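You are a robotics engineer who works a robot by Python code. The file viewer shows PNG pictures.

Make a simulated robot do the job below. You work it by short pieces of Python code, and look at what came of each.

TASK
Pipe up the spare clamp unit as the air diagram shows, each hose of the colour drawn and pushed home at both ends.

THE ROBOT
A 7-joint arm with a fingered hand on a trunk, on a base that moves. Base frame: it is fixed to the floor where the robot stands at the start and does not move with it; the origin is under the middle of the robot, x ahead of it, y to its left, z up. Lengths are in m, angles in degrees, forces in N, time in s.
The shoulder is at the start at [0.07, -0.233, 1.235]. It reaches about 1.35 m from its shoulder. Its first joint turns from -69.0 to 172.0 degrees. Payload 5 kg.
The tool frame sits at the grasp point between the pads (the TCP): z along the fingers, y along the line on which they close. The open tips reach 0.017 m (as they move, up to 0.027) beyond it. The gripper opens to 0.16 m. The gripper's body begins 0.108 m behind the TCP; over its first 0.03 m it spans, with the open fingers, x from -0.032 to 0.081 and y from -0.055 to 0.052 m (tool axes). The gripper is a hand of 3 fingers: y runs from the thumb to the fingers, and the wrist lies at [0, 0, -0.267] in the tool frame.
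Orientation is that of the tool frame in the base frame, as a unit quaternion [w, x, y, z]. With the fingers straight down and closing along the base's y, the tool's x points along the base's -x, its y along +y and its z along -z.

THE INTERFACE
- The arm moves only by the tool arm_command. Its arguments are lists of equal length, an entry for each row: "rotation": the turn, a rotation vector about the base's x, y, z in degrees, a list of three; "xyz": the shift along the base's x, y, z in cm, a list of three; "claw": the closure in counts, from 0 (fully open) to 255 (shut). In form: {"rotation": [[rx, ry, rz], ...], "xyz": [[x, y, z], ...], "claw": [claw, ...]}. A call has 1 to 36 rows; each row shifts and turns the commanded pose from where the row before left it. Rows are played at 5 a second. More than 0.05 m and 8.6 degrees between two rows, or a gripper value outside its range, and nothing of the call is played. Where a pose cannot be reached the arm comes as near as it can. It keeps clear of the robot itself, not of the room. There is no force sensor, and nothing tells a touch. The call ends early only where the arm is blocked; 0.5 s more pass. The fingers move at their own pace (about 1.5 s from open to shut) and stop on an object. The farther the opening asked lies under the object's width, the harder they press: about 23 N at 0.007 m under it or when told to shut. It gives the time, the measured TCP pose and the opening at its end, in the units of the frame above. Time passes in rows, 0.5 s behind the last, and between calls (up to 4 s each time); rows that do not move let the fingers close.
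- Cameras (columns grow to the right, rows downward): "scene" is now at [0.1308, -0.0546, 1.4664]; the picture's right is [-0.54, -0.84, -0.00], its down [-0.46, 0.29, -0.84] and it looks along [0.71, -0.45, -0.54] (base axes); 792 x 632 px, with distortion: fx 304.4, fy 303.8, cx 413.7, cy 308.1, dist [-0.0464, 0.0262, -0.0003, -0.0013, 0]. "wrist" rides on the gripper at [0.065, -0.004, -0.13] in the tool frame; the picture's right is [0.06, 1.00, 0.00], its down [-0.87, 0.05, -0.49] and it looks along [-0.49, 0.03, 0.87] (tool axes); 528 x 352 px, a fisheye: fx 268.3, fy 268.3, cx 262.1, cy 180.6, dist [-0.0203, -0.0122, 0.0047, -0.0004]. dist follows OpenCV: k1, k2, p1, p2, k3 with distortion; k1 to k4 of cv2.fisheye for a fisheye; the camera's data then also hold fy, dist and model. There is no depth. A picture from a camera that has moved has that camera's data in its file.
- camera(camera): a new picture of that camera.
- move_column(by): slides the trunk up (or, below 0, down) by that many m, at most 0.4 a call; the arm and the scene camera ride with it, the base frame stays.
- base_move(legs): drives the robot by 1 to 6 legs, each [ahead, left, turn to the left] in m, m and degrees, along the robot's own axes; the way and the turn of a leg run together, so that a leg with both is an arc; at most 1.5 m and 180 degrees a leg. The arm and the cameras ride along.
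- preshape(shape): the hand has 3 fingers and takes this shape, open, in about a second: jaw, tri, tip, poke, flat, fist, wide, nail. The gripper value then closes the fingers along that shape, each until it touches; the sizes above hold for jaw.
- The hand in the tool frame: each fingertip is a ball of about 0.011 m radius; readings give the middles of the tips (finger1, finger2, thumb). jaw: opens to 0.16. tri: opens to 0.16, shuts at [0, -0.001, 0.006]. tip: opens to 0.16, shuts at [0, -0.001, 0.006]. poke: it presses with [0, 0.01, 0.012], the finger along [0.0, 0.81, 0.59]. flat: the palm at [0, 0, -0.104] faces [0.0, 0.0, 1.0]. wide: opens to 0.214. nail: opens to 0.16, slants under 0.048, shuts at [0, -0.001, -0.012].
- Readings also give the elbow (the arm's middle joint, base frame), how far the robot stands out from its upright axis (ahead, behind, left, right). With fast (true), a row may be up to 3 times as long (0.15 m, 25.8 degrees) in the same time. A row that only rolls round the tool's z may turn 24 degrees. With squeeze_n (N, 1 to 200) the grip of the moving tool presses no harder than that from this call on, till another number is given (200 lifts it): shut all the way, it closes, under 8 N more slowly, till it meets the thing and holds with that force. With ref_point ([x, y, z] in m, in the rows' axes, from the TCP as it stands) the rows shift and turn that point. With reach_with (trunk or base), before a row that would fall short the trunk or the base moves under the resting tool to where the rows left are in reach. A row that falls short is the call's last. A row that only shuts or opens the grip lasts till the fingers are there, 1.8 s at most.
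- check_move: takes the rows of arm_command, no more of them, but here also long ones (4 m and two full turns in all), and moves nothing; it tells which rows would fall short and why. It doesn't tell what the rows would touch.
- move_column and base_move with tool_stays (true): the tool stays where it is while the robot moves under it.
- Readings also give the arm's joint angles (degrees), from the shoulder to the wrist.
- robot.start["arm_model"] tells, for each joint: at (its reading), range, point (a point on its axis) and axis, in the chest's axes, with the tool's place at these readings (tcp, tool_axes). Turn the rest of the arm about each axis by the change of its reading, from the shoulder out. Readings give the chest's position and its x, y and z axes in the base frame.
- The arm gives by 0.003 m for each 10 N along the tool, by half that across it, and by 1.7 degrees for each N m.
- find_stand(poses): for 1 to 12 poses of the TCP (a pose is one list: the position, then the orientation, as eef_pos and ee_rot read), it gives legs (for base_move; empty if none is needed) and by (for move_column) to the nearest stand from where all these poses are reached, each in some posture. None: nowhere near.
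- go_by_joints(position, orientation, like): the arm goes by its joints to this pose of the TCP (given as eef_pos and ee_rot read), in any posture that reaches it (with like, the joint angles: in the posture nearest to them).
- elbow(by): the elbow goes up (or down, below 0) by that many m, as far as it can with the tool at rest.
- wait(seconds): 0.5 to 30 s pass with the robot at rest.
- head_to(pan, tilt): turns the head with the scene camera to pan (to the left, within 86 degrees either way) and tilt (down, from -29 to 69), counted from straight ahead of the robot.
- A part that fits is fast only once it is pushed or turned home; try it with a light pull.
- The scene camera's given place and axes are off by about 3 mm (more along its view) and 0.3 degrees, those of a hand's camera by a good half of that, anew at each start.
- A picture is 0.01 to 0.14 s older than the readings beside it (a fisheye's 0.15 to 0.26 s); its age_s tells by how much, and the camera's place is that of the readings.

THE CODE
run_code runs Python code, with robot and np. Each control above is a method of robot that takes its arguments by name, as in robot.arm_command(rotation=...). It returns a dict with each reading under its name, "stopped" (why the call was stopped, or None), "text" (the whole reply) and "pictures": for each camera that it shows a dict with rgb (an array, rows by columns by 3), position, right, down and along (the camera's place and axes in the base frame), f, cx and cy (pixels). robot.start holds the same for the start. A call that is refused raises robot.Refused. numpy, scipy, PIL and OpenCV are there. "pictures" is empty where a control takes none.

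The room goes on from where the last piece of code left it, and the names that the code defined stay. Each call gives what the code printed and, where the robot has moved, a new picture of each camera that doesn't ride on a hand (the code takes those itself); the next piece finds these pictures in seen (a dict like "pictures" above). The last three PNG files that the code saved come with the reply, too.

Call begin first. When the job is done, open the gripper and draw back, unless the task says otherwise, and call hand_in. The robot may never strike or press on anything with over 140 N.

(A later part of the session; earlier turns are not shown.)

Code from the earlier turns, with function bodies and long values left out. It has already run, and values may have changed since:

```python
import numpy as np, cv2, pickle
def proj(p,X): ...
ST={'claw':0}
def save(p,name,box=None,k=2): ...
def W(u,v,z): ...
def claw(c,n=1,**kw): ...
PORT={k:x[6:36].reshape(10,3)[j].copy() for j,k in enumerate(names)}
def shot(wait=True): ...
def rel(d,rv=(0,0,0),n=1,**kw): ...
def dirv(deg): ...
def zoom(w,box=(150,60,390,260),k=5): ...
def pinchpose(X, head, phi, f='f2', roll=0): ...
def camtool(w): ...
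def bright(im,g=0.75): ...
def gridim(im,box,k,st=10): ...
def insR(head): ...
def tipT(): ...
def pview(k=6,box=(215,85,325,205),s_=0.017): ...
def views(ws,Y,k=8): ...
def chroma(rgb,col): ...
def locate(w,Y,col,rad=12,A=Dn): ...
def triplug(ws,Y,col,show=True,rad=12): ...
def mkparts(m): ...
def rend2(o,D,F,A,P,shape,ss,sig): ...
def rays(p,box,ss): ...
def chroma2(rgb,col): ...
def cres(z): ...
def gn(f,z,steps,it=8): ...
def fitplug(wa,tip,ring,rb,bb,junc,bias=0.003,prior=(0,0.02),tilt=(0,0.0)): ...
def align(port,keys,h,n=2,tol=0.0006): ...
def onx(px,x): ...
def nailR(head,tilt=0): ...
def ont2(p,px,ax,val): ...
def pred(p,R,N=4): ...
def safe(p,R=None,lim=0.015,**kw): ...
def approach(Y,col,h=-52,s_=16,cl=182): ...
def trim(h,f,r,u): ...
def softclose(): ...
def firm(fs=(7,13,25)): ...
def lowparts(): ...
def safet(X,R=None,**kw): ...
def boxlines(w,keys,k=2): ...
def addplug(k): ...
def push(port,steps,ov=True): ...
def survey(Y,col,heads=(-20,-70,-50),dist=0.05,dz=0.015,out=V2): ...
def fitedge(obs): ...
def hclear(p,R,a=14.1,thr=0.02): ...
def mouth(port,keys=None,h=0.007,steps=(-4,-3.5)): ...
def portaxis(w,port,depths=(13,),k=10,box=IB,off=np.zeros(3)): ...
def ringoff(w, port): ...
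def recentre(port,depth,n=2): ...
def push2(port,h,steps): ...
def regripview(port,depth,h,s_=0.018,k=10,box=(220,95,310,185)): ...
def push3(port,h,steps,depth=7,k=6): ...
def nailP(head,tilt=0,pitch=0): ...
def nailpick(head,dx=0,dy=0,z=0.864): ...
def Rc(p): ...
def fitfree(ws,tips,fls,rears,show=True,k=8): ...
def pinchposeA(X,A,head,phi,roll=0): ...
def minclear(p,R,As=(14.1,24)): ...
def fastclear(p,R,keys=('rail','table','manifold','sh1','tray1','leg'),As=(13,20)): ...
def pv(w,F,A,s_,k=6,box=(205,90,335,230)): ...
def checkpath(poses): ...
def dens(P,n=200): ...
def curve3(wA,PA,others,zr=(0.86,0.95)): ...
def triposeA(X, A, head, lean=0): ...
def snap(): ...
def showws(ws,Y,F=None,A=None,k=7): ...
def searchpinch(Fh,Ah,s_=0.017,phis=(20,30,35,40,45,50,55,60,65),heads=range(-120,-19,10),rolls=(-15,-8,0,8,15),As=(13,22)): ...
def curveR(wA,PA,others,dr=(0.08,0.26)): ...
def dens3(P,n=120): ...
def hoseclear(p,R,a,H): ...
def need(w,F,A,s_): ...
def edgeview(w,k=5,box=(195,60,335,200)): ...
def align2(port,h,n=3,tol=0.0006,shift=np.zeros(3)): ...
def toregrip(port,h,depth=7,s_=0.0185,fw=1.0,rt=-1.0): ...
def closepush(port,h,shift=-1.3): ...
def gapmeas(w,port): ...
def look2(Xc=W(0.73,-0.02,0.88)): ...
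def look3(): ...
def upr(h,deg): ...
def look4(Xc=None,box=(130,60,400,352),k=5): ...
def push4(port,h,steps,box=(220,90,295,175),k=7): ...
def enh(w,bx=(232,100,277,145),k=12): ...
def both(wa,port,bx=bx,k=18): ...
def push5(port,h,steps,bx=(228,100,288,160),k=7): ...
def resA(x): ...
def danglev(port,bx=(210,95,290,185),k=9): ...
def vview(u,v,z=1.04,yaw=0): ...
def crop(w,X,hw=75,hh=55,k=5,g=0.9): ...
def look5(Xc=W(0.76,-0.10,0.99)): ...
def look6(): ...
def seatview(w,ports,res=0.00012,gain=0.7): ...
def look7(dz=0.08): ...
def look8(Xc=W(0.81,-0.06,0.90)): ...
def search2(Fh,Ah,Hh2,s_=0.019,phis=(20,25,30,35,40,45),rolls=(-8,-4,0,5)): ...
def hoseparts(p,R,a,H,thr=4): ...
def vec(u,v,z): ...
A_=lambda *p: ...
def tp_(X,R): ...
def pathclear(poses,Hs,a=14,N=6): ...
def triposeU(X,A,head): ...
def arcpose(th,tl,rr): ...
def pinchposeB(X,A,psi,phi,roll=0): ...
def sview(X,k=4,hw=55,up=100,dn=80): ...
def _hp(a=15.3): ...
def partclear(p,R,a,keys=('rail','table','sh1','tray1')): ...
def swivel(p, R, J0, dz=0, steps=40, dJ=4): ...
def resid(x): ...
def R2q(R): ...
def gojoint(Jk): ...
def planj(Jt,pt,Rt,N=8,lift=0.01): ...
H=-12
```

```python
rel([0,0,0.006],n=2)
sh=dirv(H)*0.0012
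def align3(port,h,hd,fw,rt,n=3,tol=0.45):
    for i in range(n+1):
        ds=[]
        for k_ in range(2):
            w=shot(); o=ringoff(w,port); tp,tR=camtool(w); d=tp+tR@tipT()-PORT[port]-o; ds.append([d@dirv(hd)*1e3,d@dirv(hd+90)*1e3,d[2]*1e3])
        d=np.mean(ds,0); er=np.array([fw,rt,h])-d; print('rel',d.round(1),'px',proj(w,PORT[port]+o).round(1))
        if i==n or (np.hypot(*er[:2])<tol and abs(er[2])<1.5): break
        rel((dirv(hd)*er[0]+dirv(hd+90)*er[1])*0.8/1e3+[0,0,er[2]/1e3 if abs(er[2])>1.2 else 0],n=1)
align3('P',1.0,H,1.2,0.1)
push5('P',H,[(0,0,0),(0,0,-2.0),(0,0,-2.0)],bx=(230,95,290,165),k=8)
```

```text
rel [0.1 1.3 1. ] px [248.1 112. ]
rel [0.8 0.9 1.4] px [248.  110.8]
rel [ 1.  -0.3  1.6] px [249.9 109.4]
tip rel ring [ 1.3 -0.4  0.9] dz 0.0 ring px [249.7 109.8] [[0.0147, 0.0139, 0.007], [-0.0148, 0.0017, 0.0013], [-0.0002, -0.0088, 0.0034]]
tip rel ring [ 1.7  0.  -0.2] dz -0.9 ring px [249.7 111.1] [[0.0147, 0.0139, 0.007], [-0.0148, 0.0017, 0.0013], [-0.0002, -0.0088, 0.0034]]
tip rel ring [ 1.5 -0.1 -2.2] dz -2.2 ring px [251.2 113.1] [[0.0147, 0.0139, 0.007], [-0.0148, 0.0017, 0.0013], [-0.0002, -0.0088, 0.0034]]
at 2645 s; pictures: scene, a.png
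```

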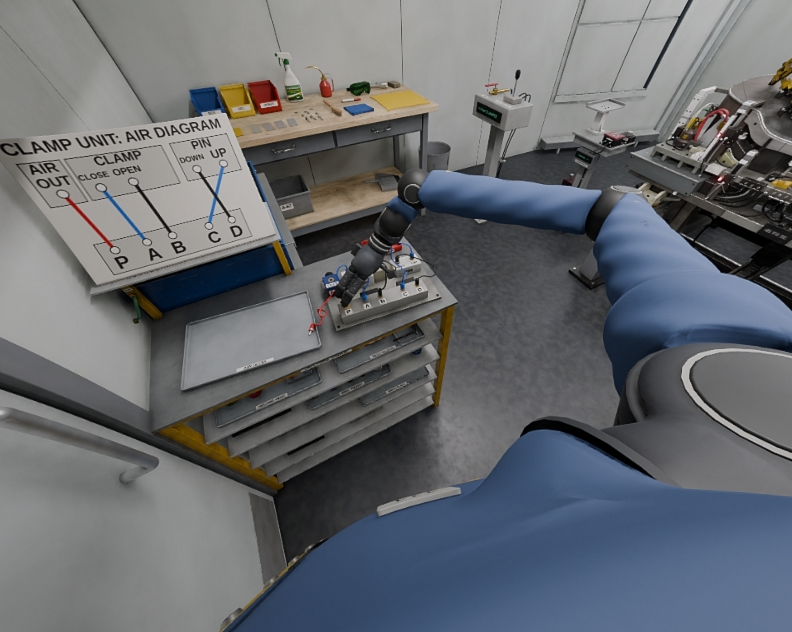

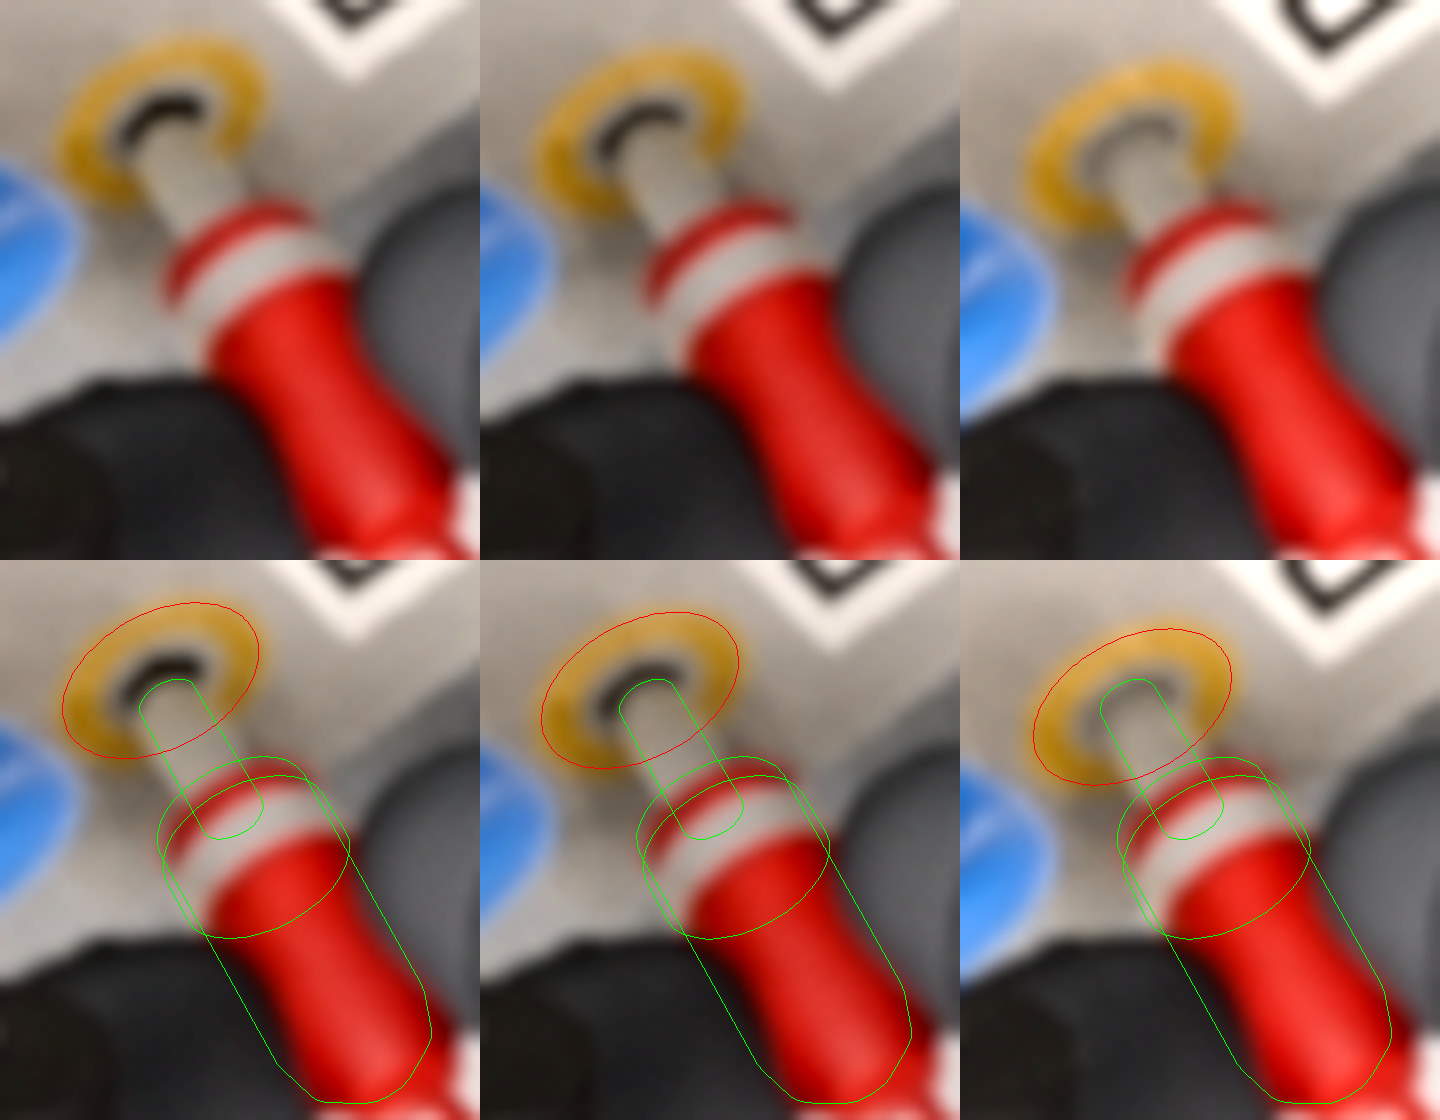

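```python
push5('P',H,[(0,0,-2.0),(0,0,-2.0),(0,0,-2.0)],bx=(230,95,290,165),k=8)
```

```text
tip rel ring [ 0.2 -0.  -2.6] dz -1.4 ring px [252.  114.8] [[0.0147, 0.0139, 0.007], [-0.0148, 0.0017, 0.0013], [-0.0002, -0.0088, 0.0034]]
tip rel ring [ 0.9 -0.4 -5.5] dz -1.8 ring px [254. 117.] [[0.0147, 0.0139, 0.007], [-0.0148, 0.0017, 0.0013], [-0.0003, -0.0095, 0.0018]]
tip rel ring [ 0.8 -0.6 -5.9] dz -1.1 ring px [254.6 117.4] [[0.0147, 0.0139, 0.007], [-0.0148, 0.0017, 0.0013], [-0.0003, -0.0095, 0.0018]]
at 2650 s; pictures: scene, a.png
```

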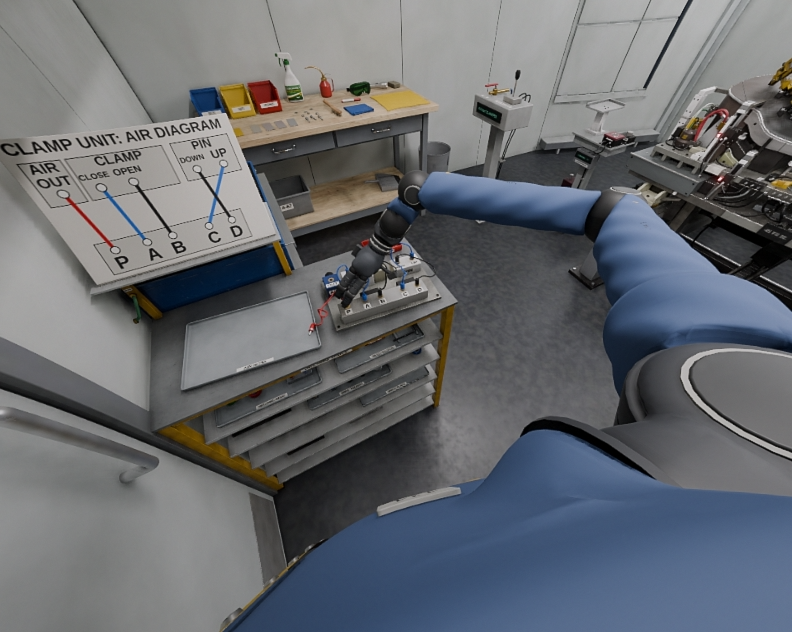

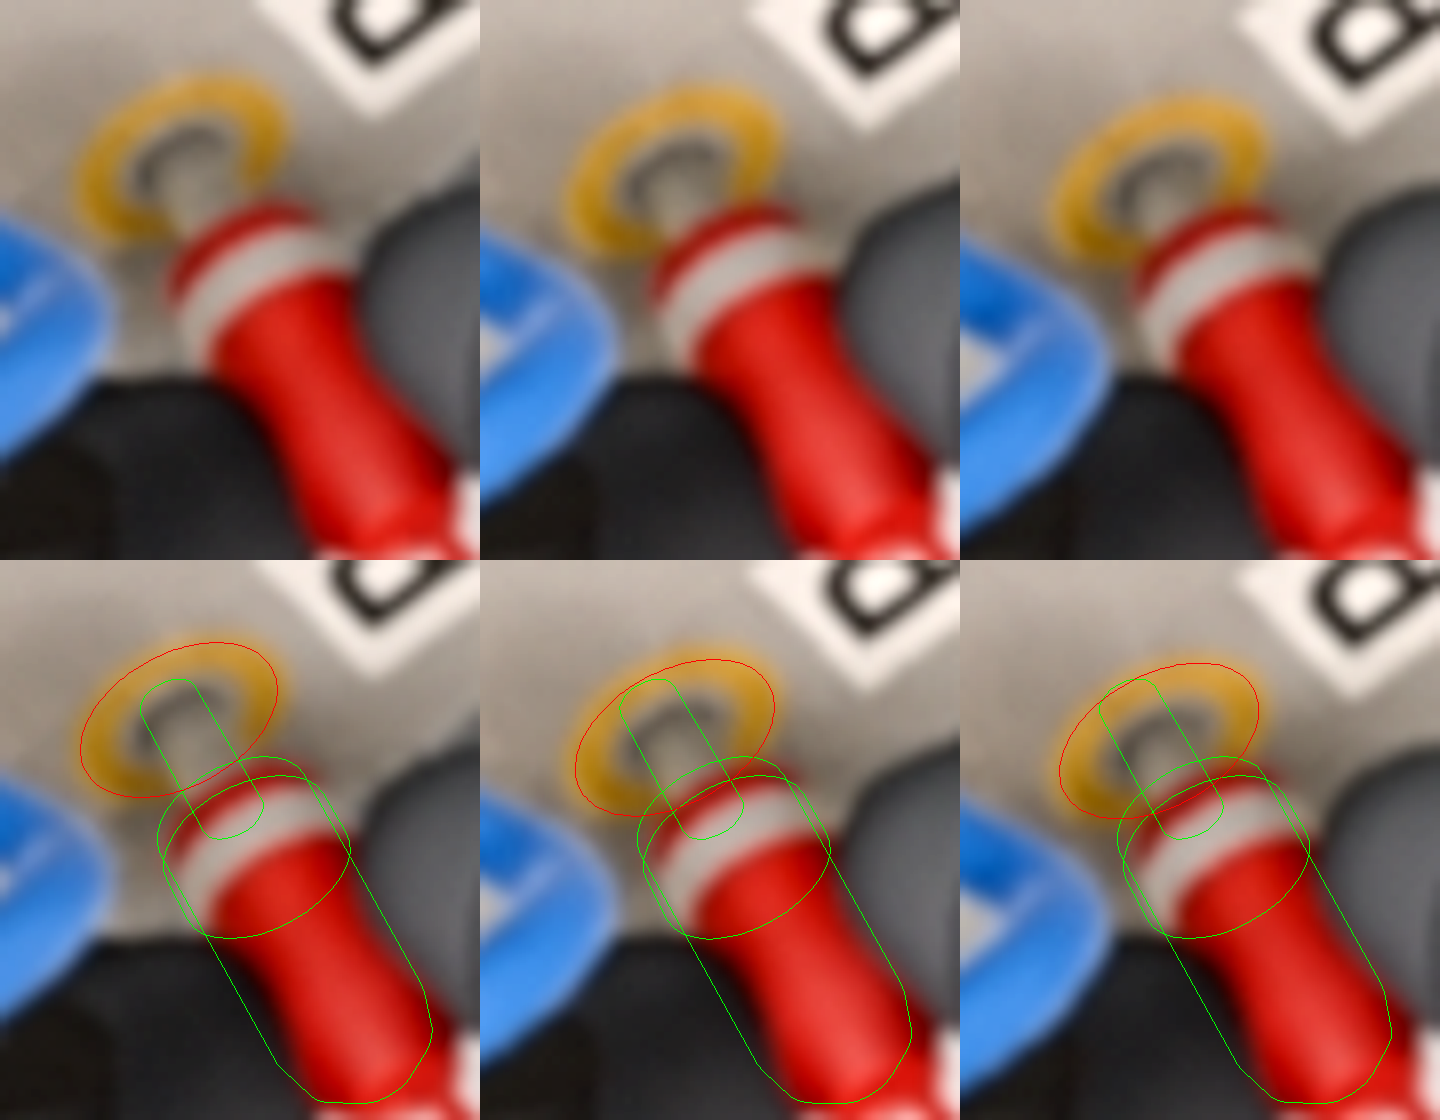

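```python
claw(255,n=2,squeeze_n=30)
push5('P',H,[(0.3,0.5,-2.0),(0,0,-2.5),(0,0,-2.5)],bx=(230,95,290,165),k=8)
```

```text
claw 255 w 0.0015 [[0.0147, 0.0139, 0.007], [-0.0148, 0.0017, 0.0013], [-0.0003, -0.0095, 0.0018]]
tip rel ring [ 1.8 -0.2 -8.1] dz -1.7 ring px [254.8 119.2] [[0.0147, 0.0139, 0.007], [-0.0148, 0.0017, 0.0013], [-0.0003, -0.0095, 0.0018]]
tip rel ring [ 0.5 -0.2 -8.2] dz -1.8 ring px [255.7 120.5] [[0.0147, 0.0139, 0.007], [-0.0148, 0.0017, 0.0013], [-0.0003, -0.0095, 0.0018]]
tip rel ring [  3.   -0.6 -10.7] dz -0.3 ring px [256.5 120.9] [[0.0151, 0.0157, 0.0079], [-0.0148, 0.0017, 0.0013], [-0.0003, -0.0095, 0.0018]]
at 2655 s; pictures: scene, a.png
```

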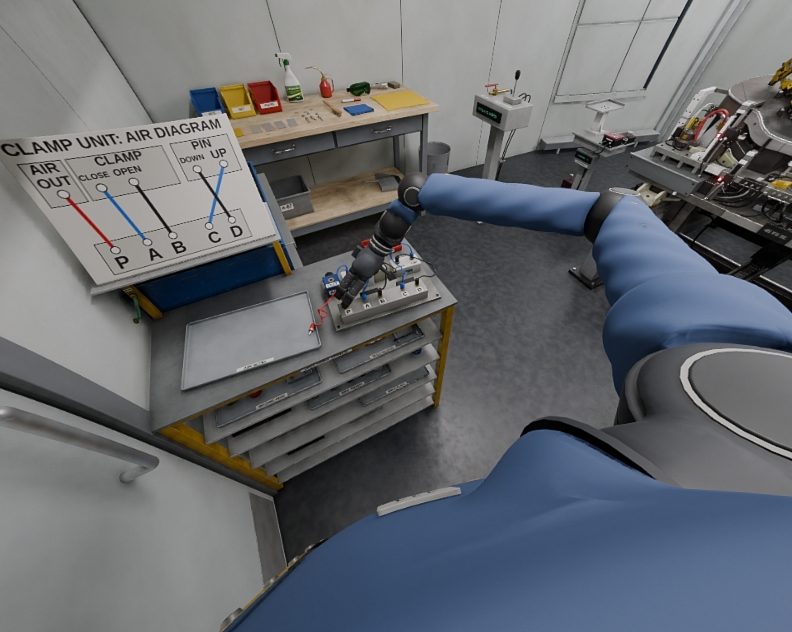

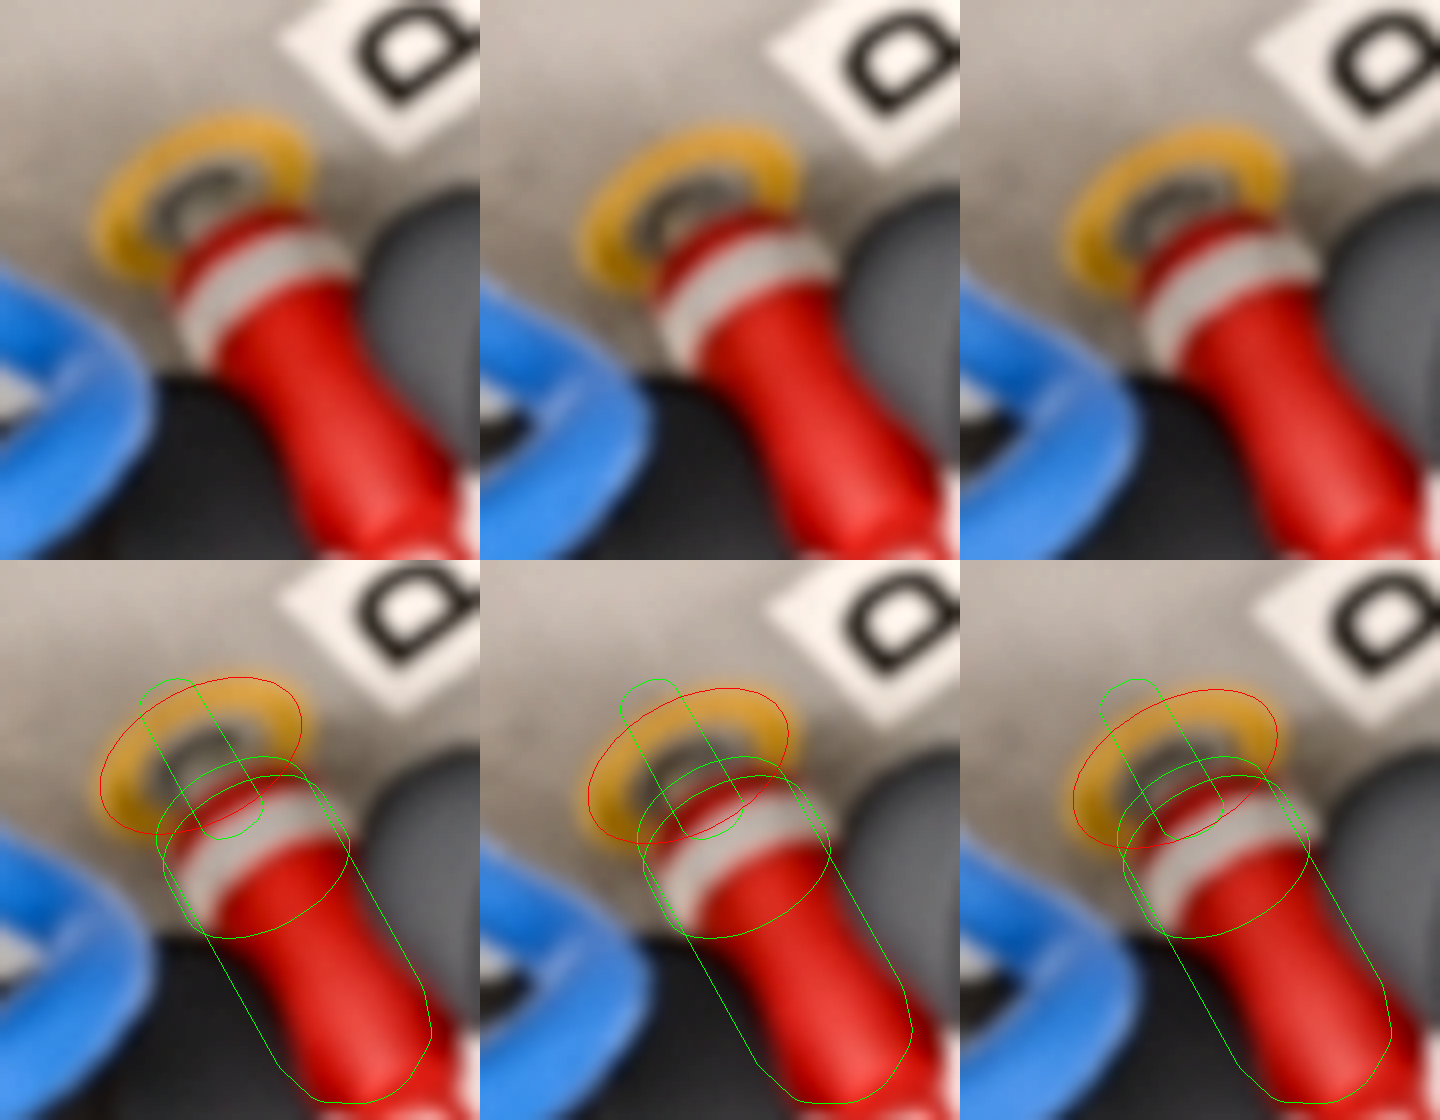

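```python
push5('P',H,[(0,0.3,-2.0),(0,0,-1.5),(0,0,-1.5)],bx=(230,95,290,165),k=8)
```

```text
tip rel ring [  2.   -0.7 -13.1] dz -3.1 ring px [258.7 124.5] [[0.0151, 0.0157, 0.0079], [-0.0148, 0.0017, 0.0013], [-0.0001, -0.008, 0.0024]]
tip rel ring [ -2.   -0.2 -15.4] dz -1.6 ring px [261.5 130.8] [[0.0151, 0.0157, 0.0079], [-0.0148, 0.0017, 0.0013], [0.0002, -0.0088, 0.0019]]
tip rel ring [ -2.4  -0.1 -15.1] dz -1.1 ring px [261.4 130.9] [[0.0151, 0.0157, 0.0079], [-0.0148, 0.0017, 0.0013], [0.0003, -0.008, 0.0024]]
at 2660 s; pictures: scene, a.png
```

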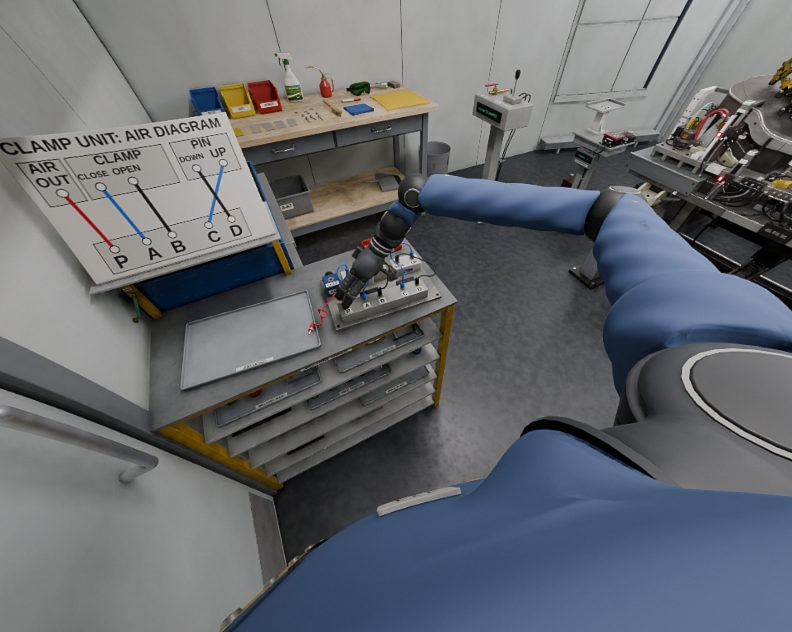

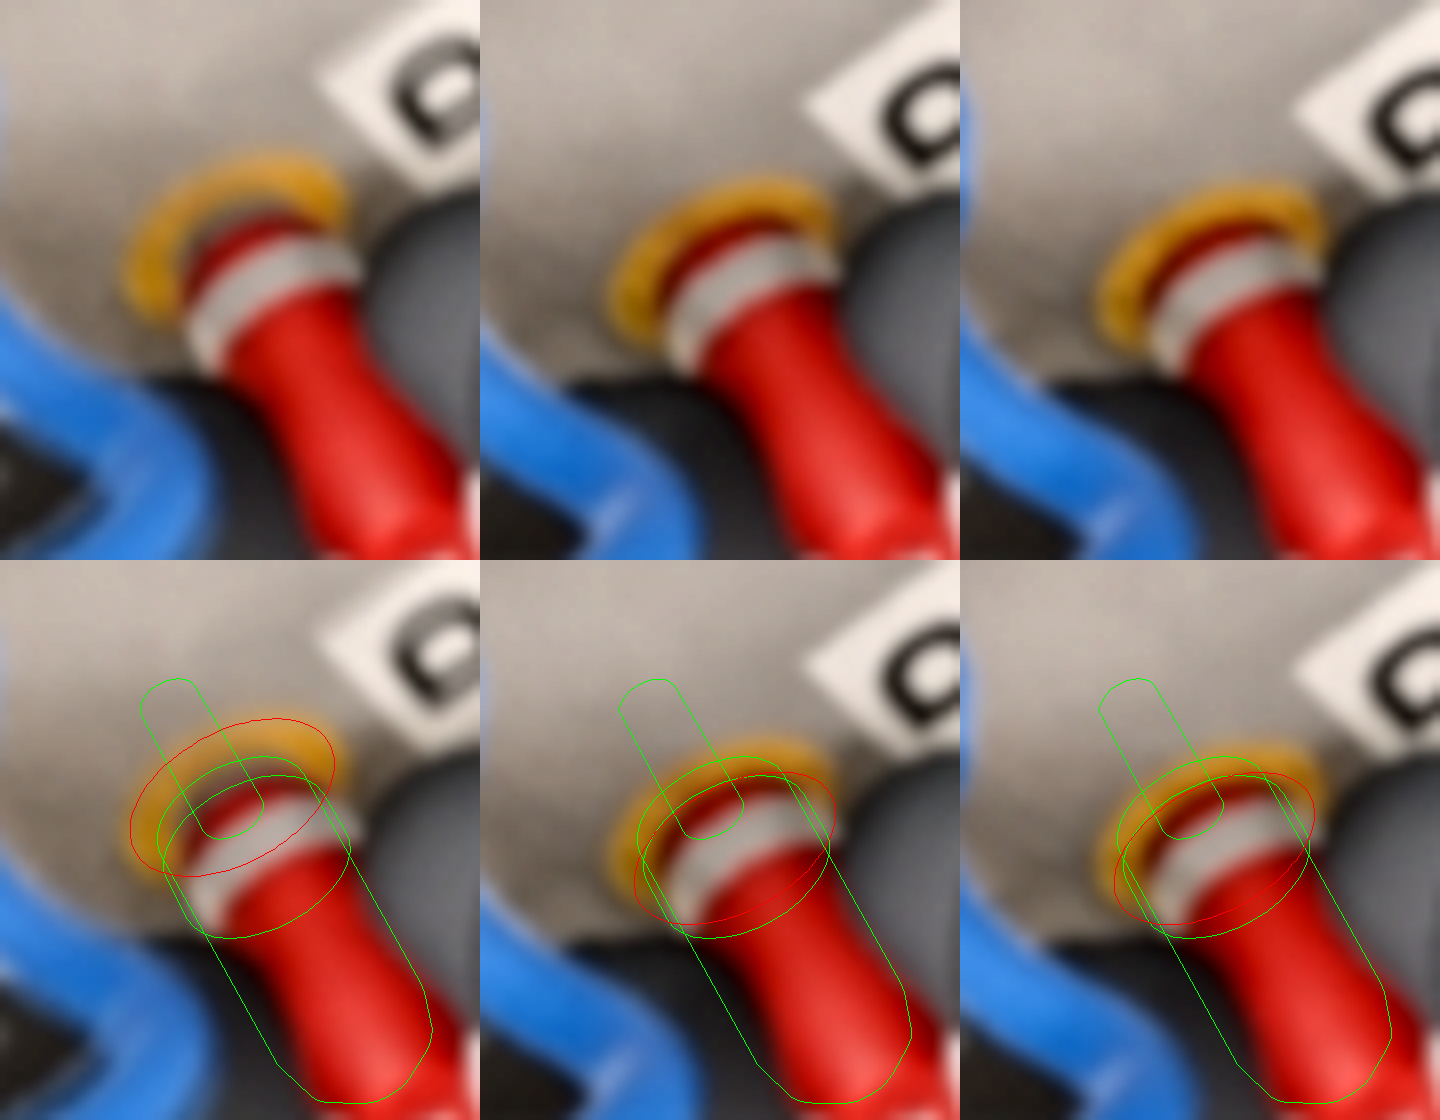

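```python
push5('P',H,[(0,0,-1.5),(0,0.4,6.0),(0,0,3.5),(0,0,-7.5)],bx=(230,95,290,165),k=7)
```

```text
tip rel ring [ -2.7  -0.2 -15.2] dz -0.1 ring px [261.8 131.1] [[0.0151, 0.0157, 0.0079], [-0.0148, 0.0017, 0.0013], [0.0003, -0.008, 0.0024]]
tip rel ring [ -1.2   0.5 -15.1] dz 0.3 ring px [259.9 130.4] [[0.0146, 0.0144, 0.0082], [-0.0148, 0.0017, 0.0013], [0.0002, -0.0094, 0.0016]]
tip rel ring [ -2.9   0.5 -13.4] dz 1.8 ring px [259.8 129.7] [[0.0146, 0.0144, 0.0082], [-0.0148, 0.0017, 0.0013], [0.0001, -0.0085, 0.0033]]
tip rel ring [ -0.4   0.4 -15.8] dz -1.5 ring px [260.1 130.5] [[0.0146, 0.0144, 0.0082], [-0.0148, 0.0017, 0.0013], [0.0007, -0.0091, 0.0015]]
at 2667 s; pictures: scene, a.png
```

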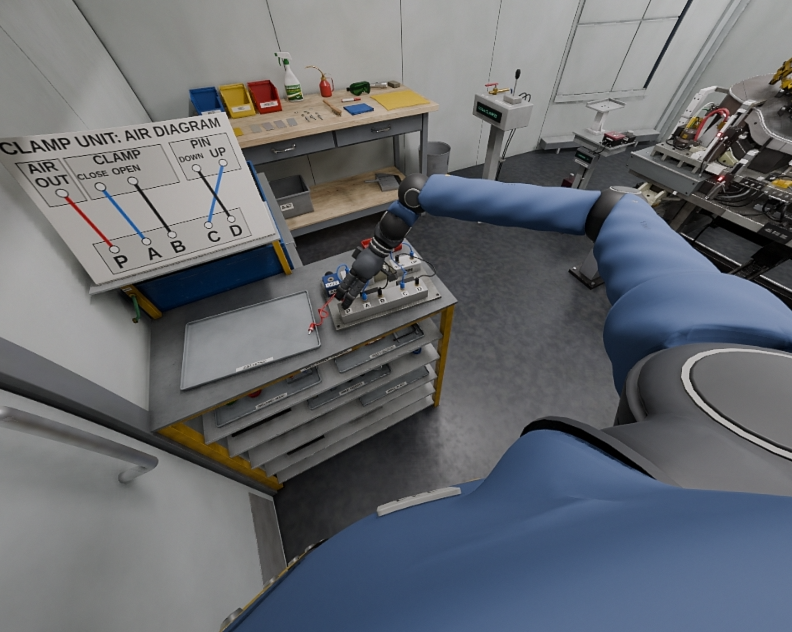

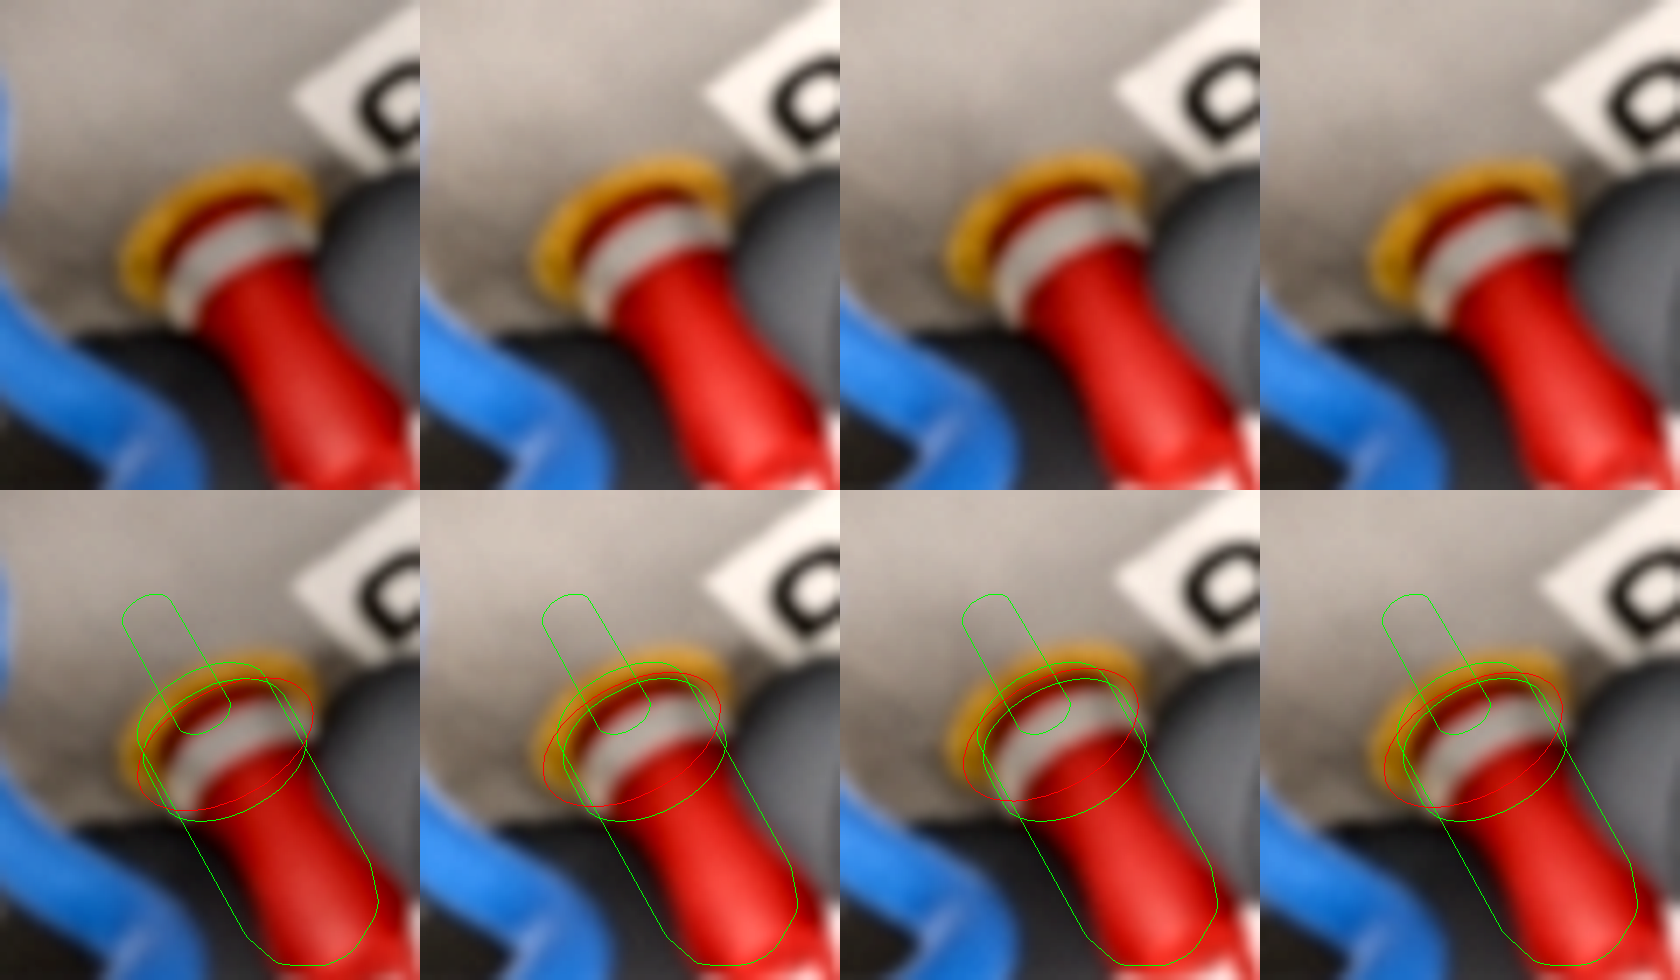

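```python
rel([0,0,0.004],n=2); claw(255,n=2,squeeze_n=5)
ims=[]
for cl,dz in ((236,0.001),(226,0.002),(215,0.003),(204,0.003),(194,0.003)):
    ST['claw']=cl; rel([0,0,dz],n=2)
    if cl in (226,194): w=shot(); ims.append(bright(zoom(w,(190,90,350,260),5),0.8))
save(np.hstack(ims),'a.png',k=1); save(w['rgb'],'b.png',k=2); print(ST['r']['fingertips'])
```

```text
claw 255 w 0.0004 [[0.0146, 0.0144, 0.0082], [-0.0147, 0.0026, 0.0034], [0.0005, -0.0101, 0.0022]]
[[0.0149, 0.029, 0.0064], [-0.0151, 0.0298, 0.0069], [-0.0008, -0.0311, 0.0055]]
at 2675 s; pictures: scene, a.png, b.png
```

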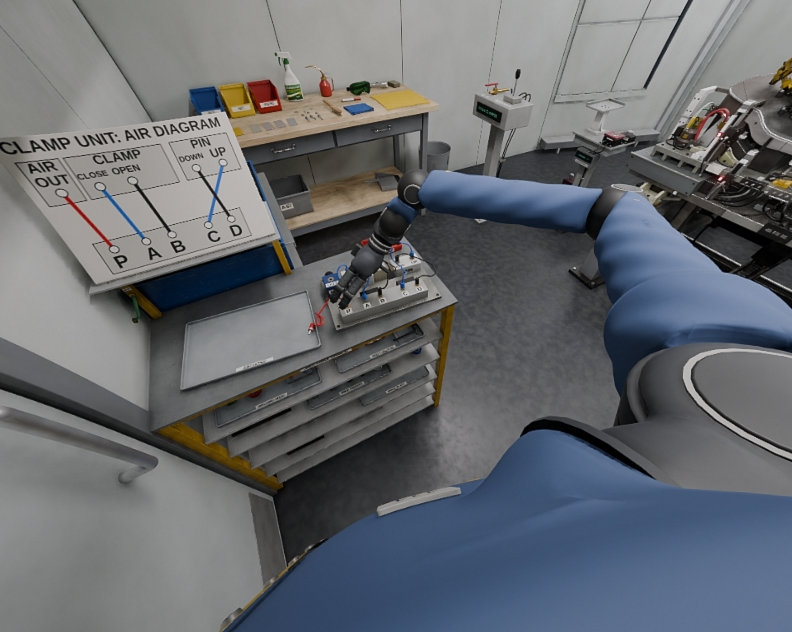

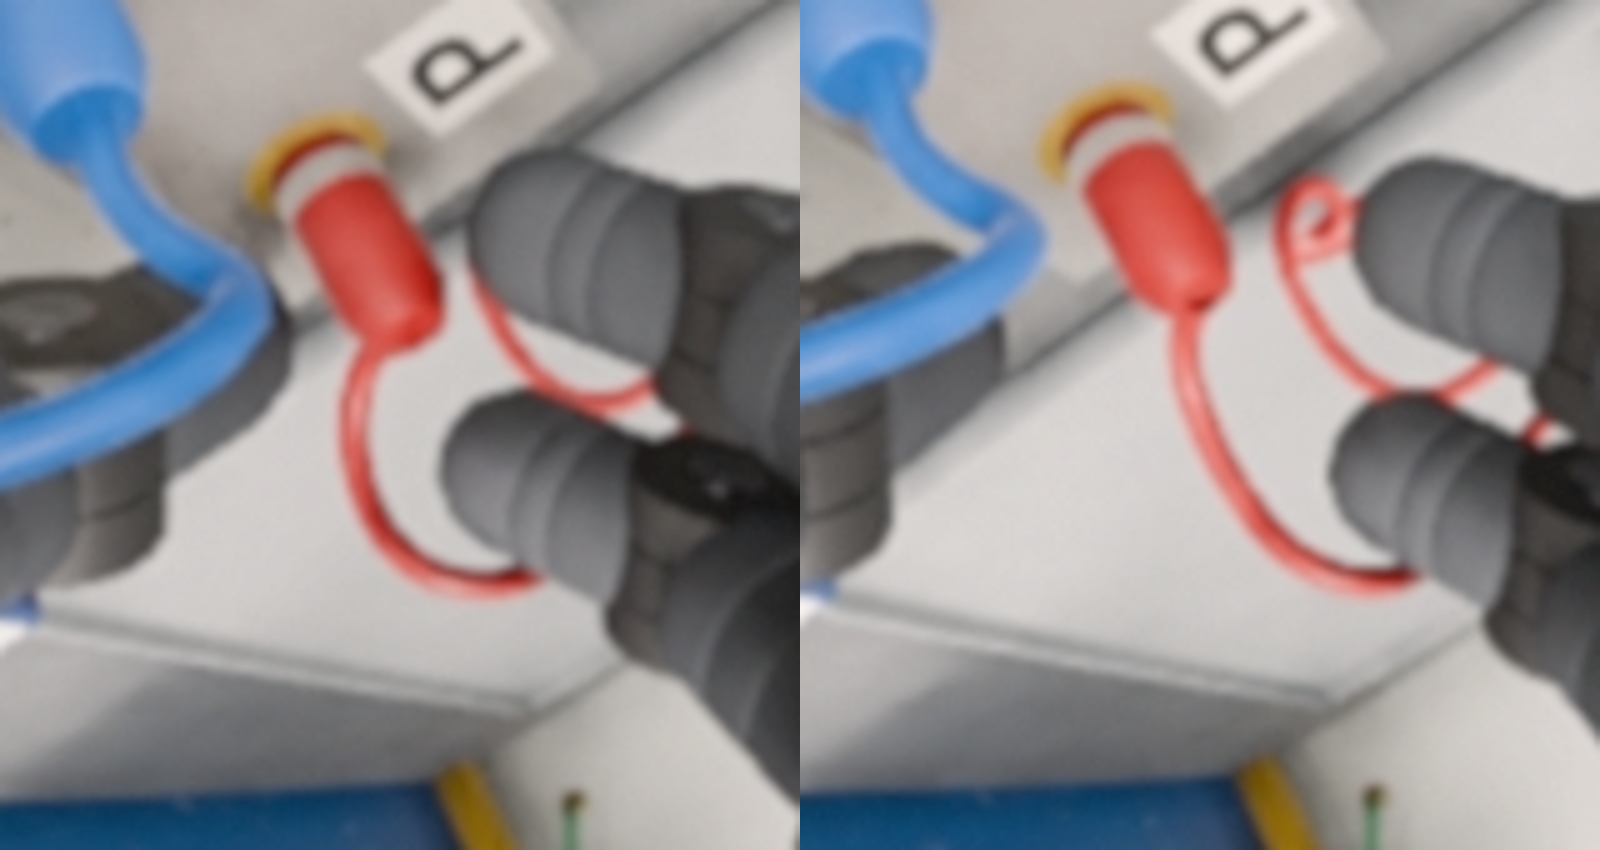

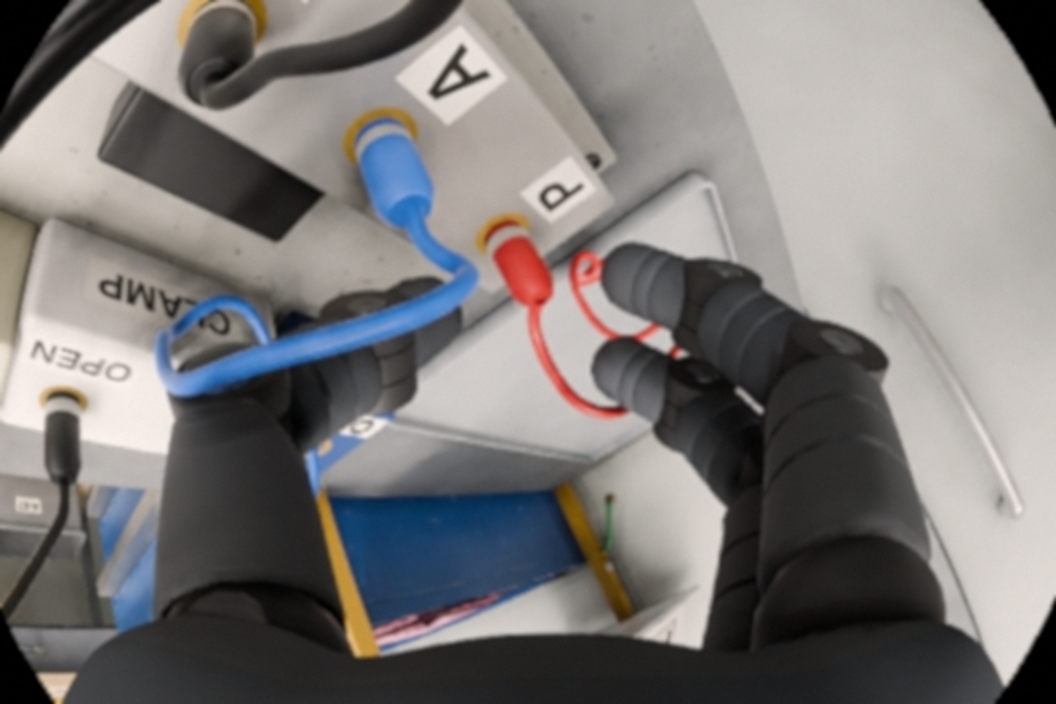

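```python
rel([0,0,0.025],n=5); w1=shot(); rel([0,0,0.05],n=4); addplug('P'); w=shot(); save(np.hstack([w1['rgb'],w['rgb']]),'b.png',k=1.7) if False else save(np.vstack([w1['rgb'],w['rgb']]),'b.png',k=2); print(ST['r']['joint angles'])
```

```text
[72.1, 50.1, -74.1, 107.7, -62.5, 11.4, 10.1]
at 2678 s; pictures: scene, b.png
```

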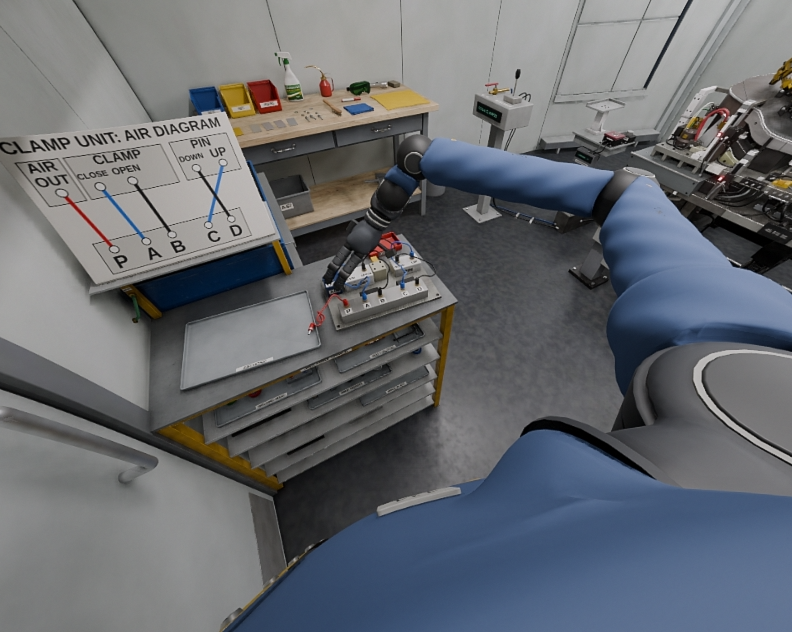

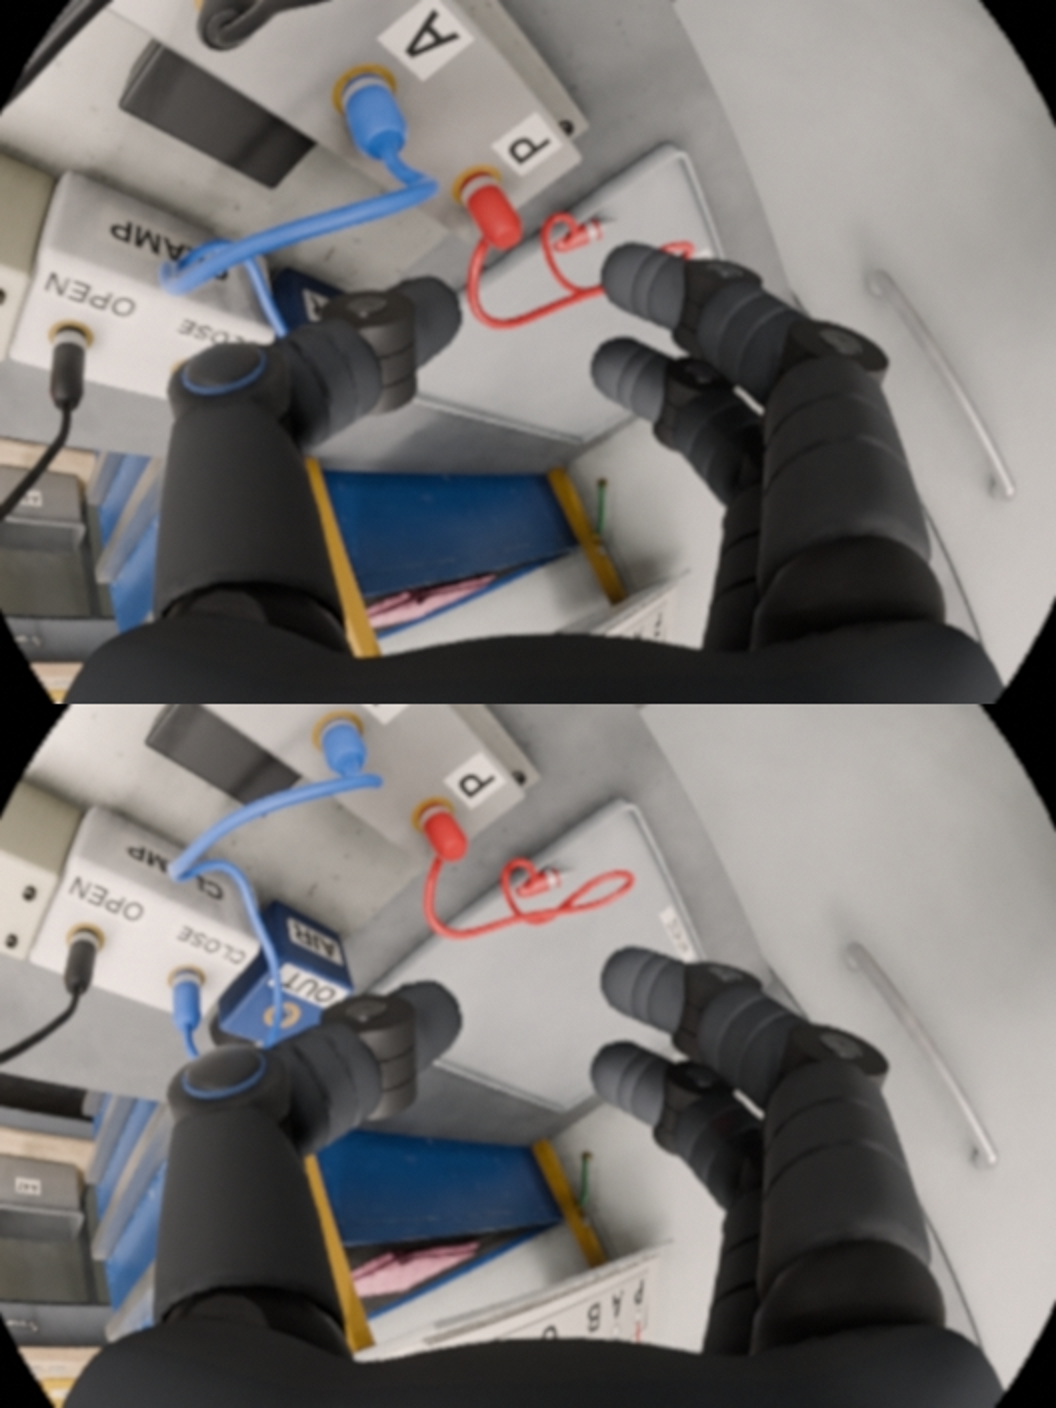

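```python
ws=[w]
Y=W(0.975,-0.075,0.875)
claw(150)
for X,h in ((W(0.925,-0.085,0.985),-12),(W(0.945,-0.03,0.975),-45)):
    p_,R_=pinchpose(X,h,32,'f1'); ck=checkpath([(p_,R_)]); print(ck)
    if not ck.startswith('every'): break
    safe(p_,R_,step=0.02); ws.append(shot())
save(np.vstack([x['rgb'] for x in ws[1:]]),'b.png',k=2)
```

```text
claw 150 w 0.0645 [[0.0146, 0.043, 0.0055], [-0.0149, 0.0429, 0.007], [0.0002, -0.0439, 0.0057]]
every row is in reach
at [ 0.8318 -0.4235  0.9936] err mm [ 1.4 -1.2  0.4] deg 0.3 w 0.0653 J [74.1, 41.2, -77.8, 112.1, -64.2, -4.3, 16.8]
every row is in reach
at [ 0.8669 -0.3775  0.9823] err mm [ 0.1  0.8 -0.9] deg 0.3 w 0.0653 J [73.0, 38.4, -80.4, 126.3, -69.4, -30.6, 61.3]
at 2683 s; pictures: scene, b.png
```

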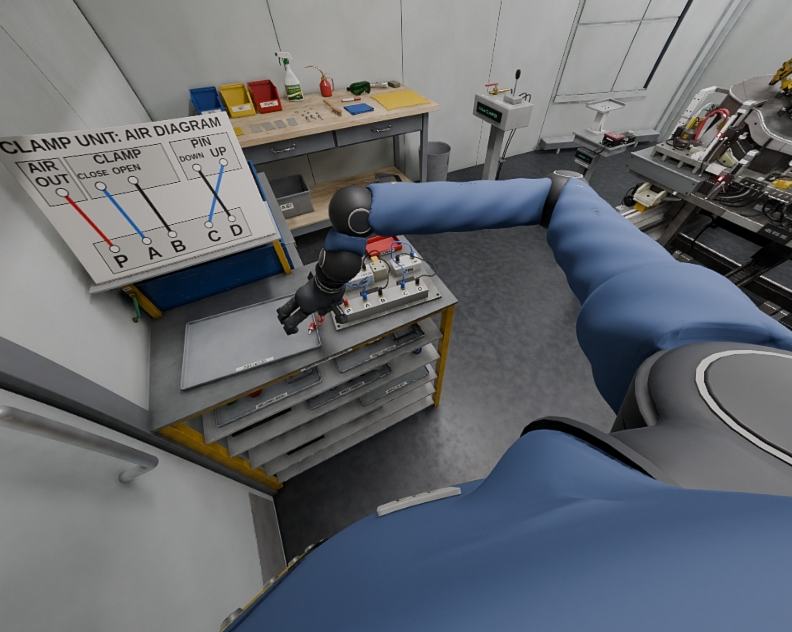

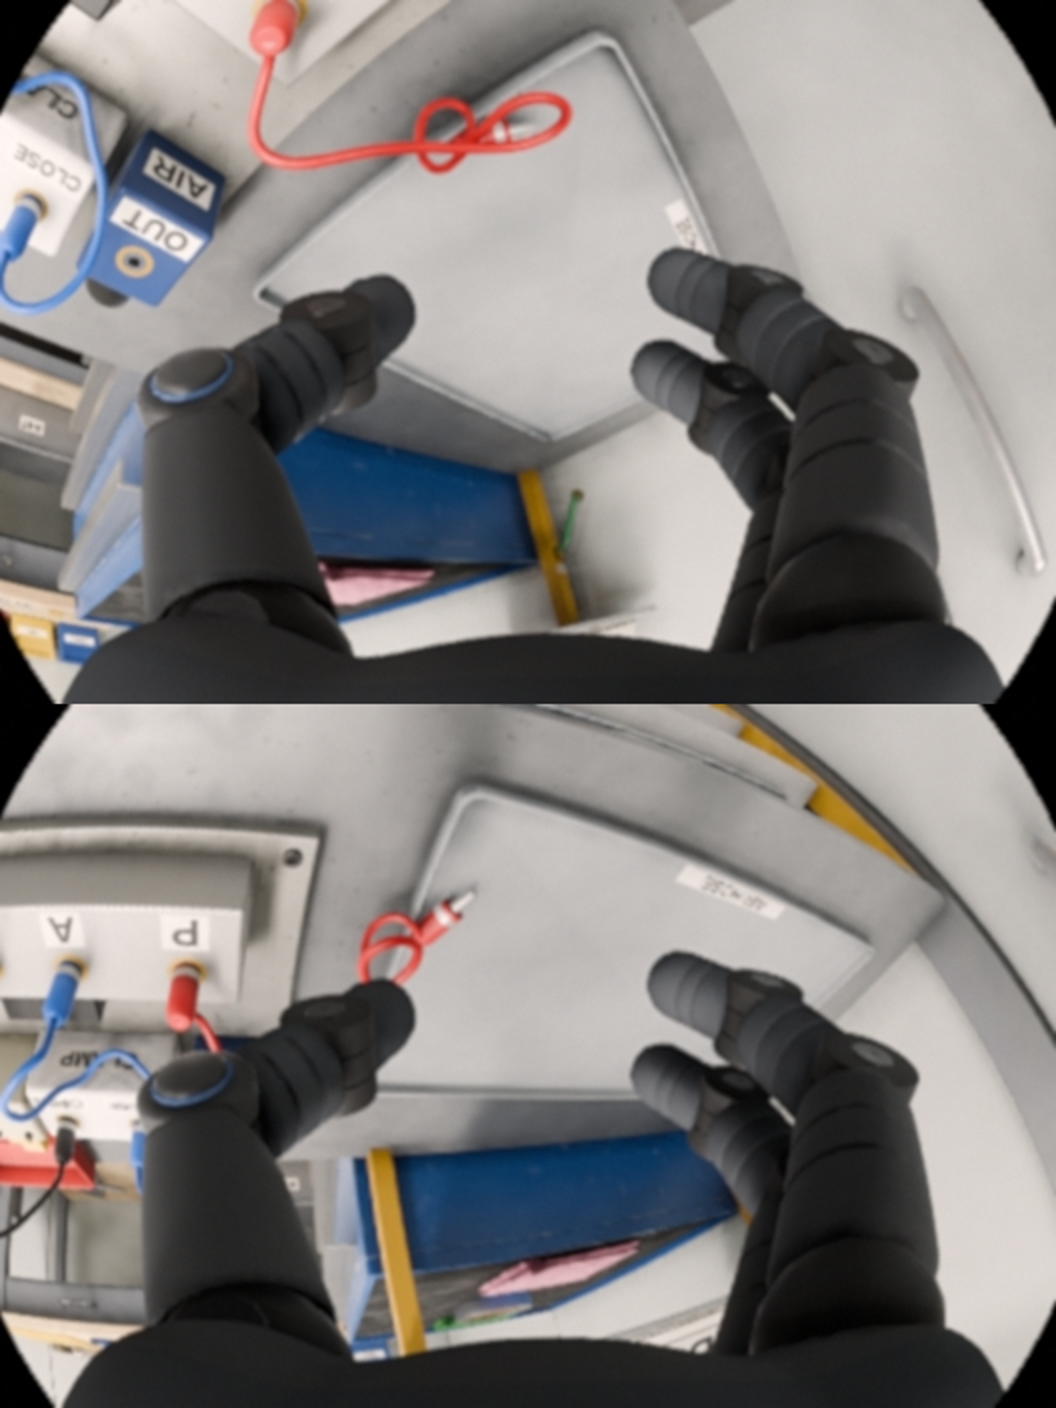

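```python
p_,R_=pinchpose(W(0.975,0.0,0.945),-45,40,'f1'); ck=checkpath([(p_,R_)]); print(ck)
if ck.startswith('every'):
    safe(p_,R_,step=0.02); ws.append(shot())
Y=W(0.955,-0.095,0.885)
ims=[]
for w_ in ws:
    q=proj(w_,Y).astype(int); bx=(q[0]-70,q[1]-55,q[0]+70,q[1]+55); ims.append(gridim(bright(zoom(w_,bx,6),0.9),bx,6))
save(np.vstack([np.hstack(ims[:2]),np.hstack(ims[2:4])]),'a.png',k=1); save(ws[-1]['rgb'],'b.png',k=2)
```

```text
every row is in reach
at [ 0.9034 -0.3593  0.9532] err mm [-1.8  1.  -0.4] deg 0.6 w 0.0653 J [66.2, 39.0, -81.8, 129.9, -59.2, -42.4, 54.4]
at 2685 s; pictures: scene, a.png, b.png
```

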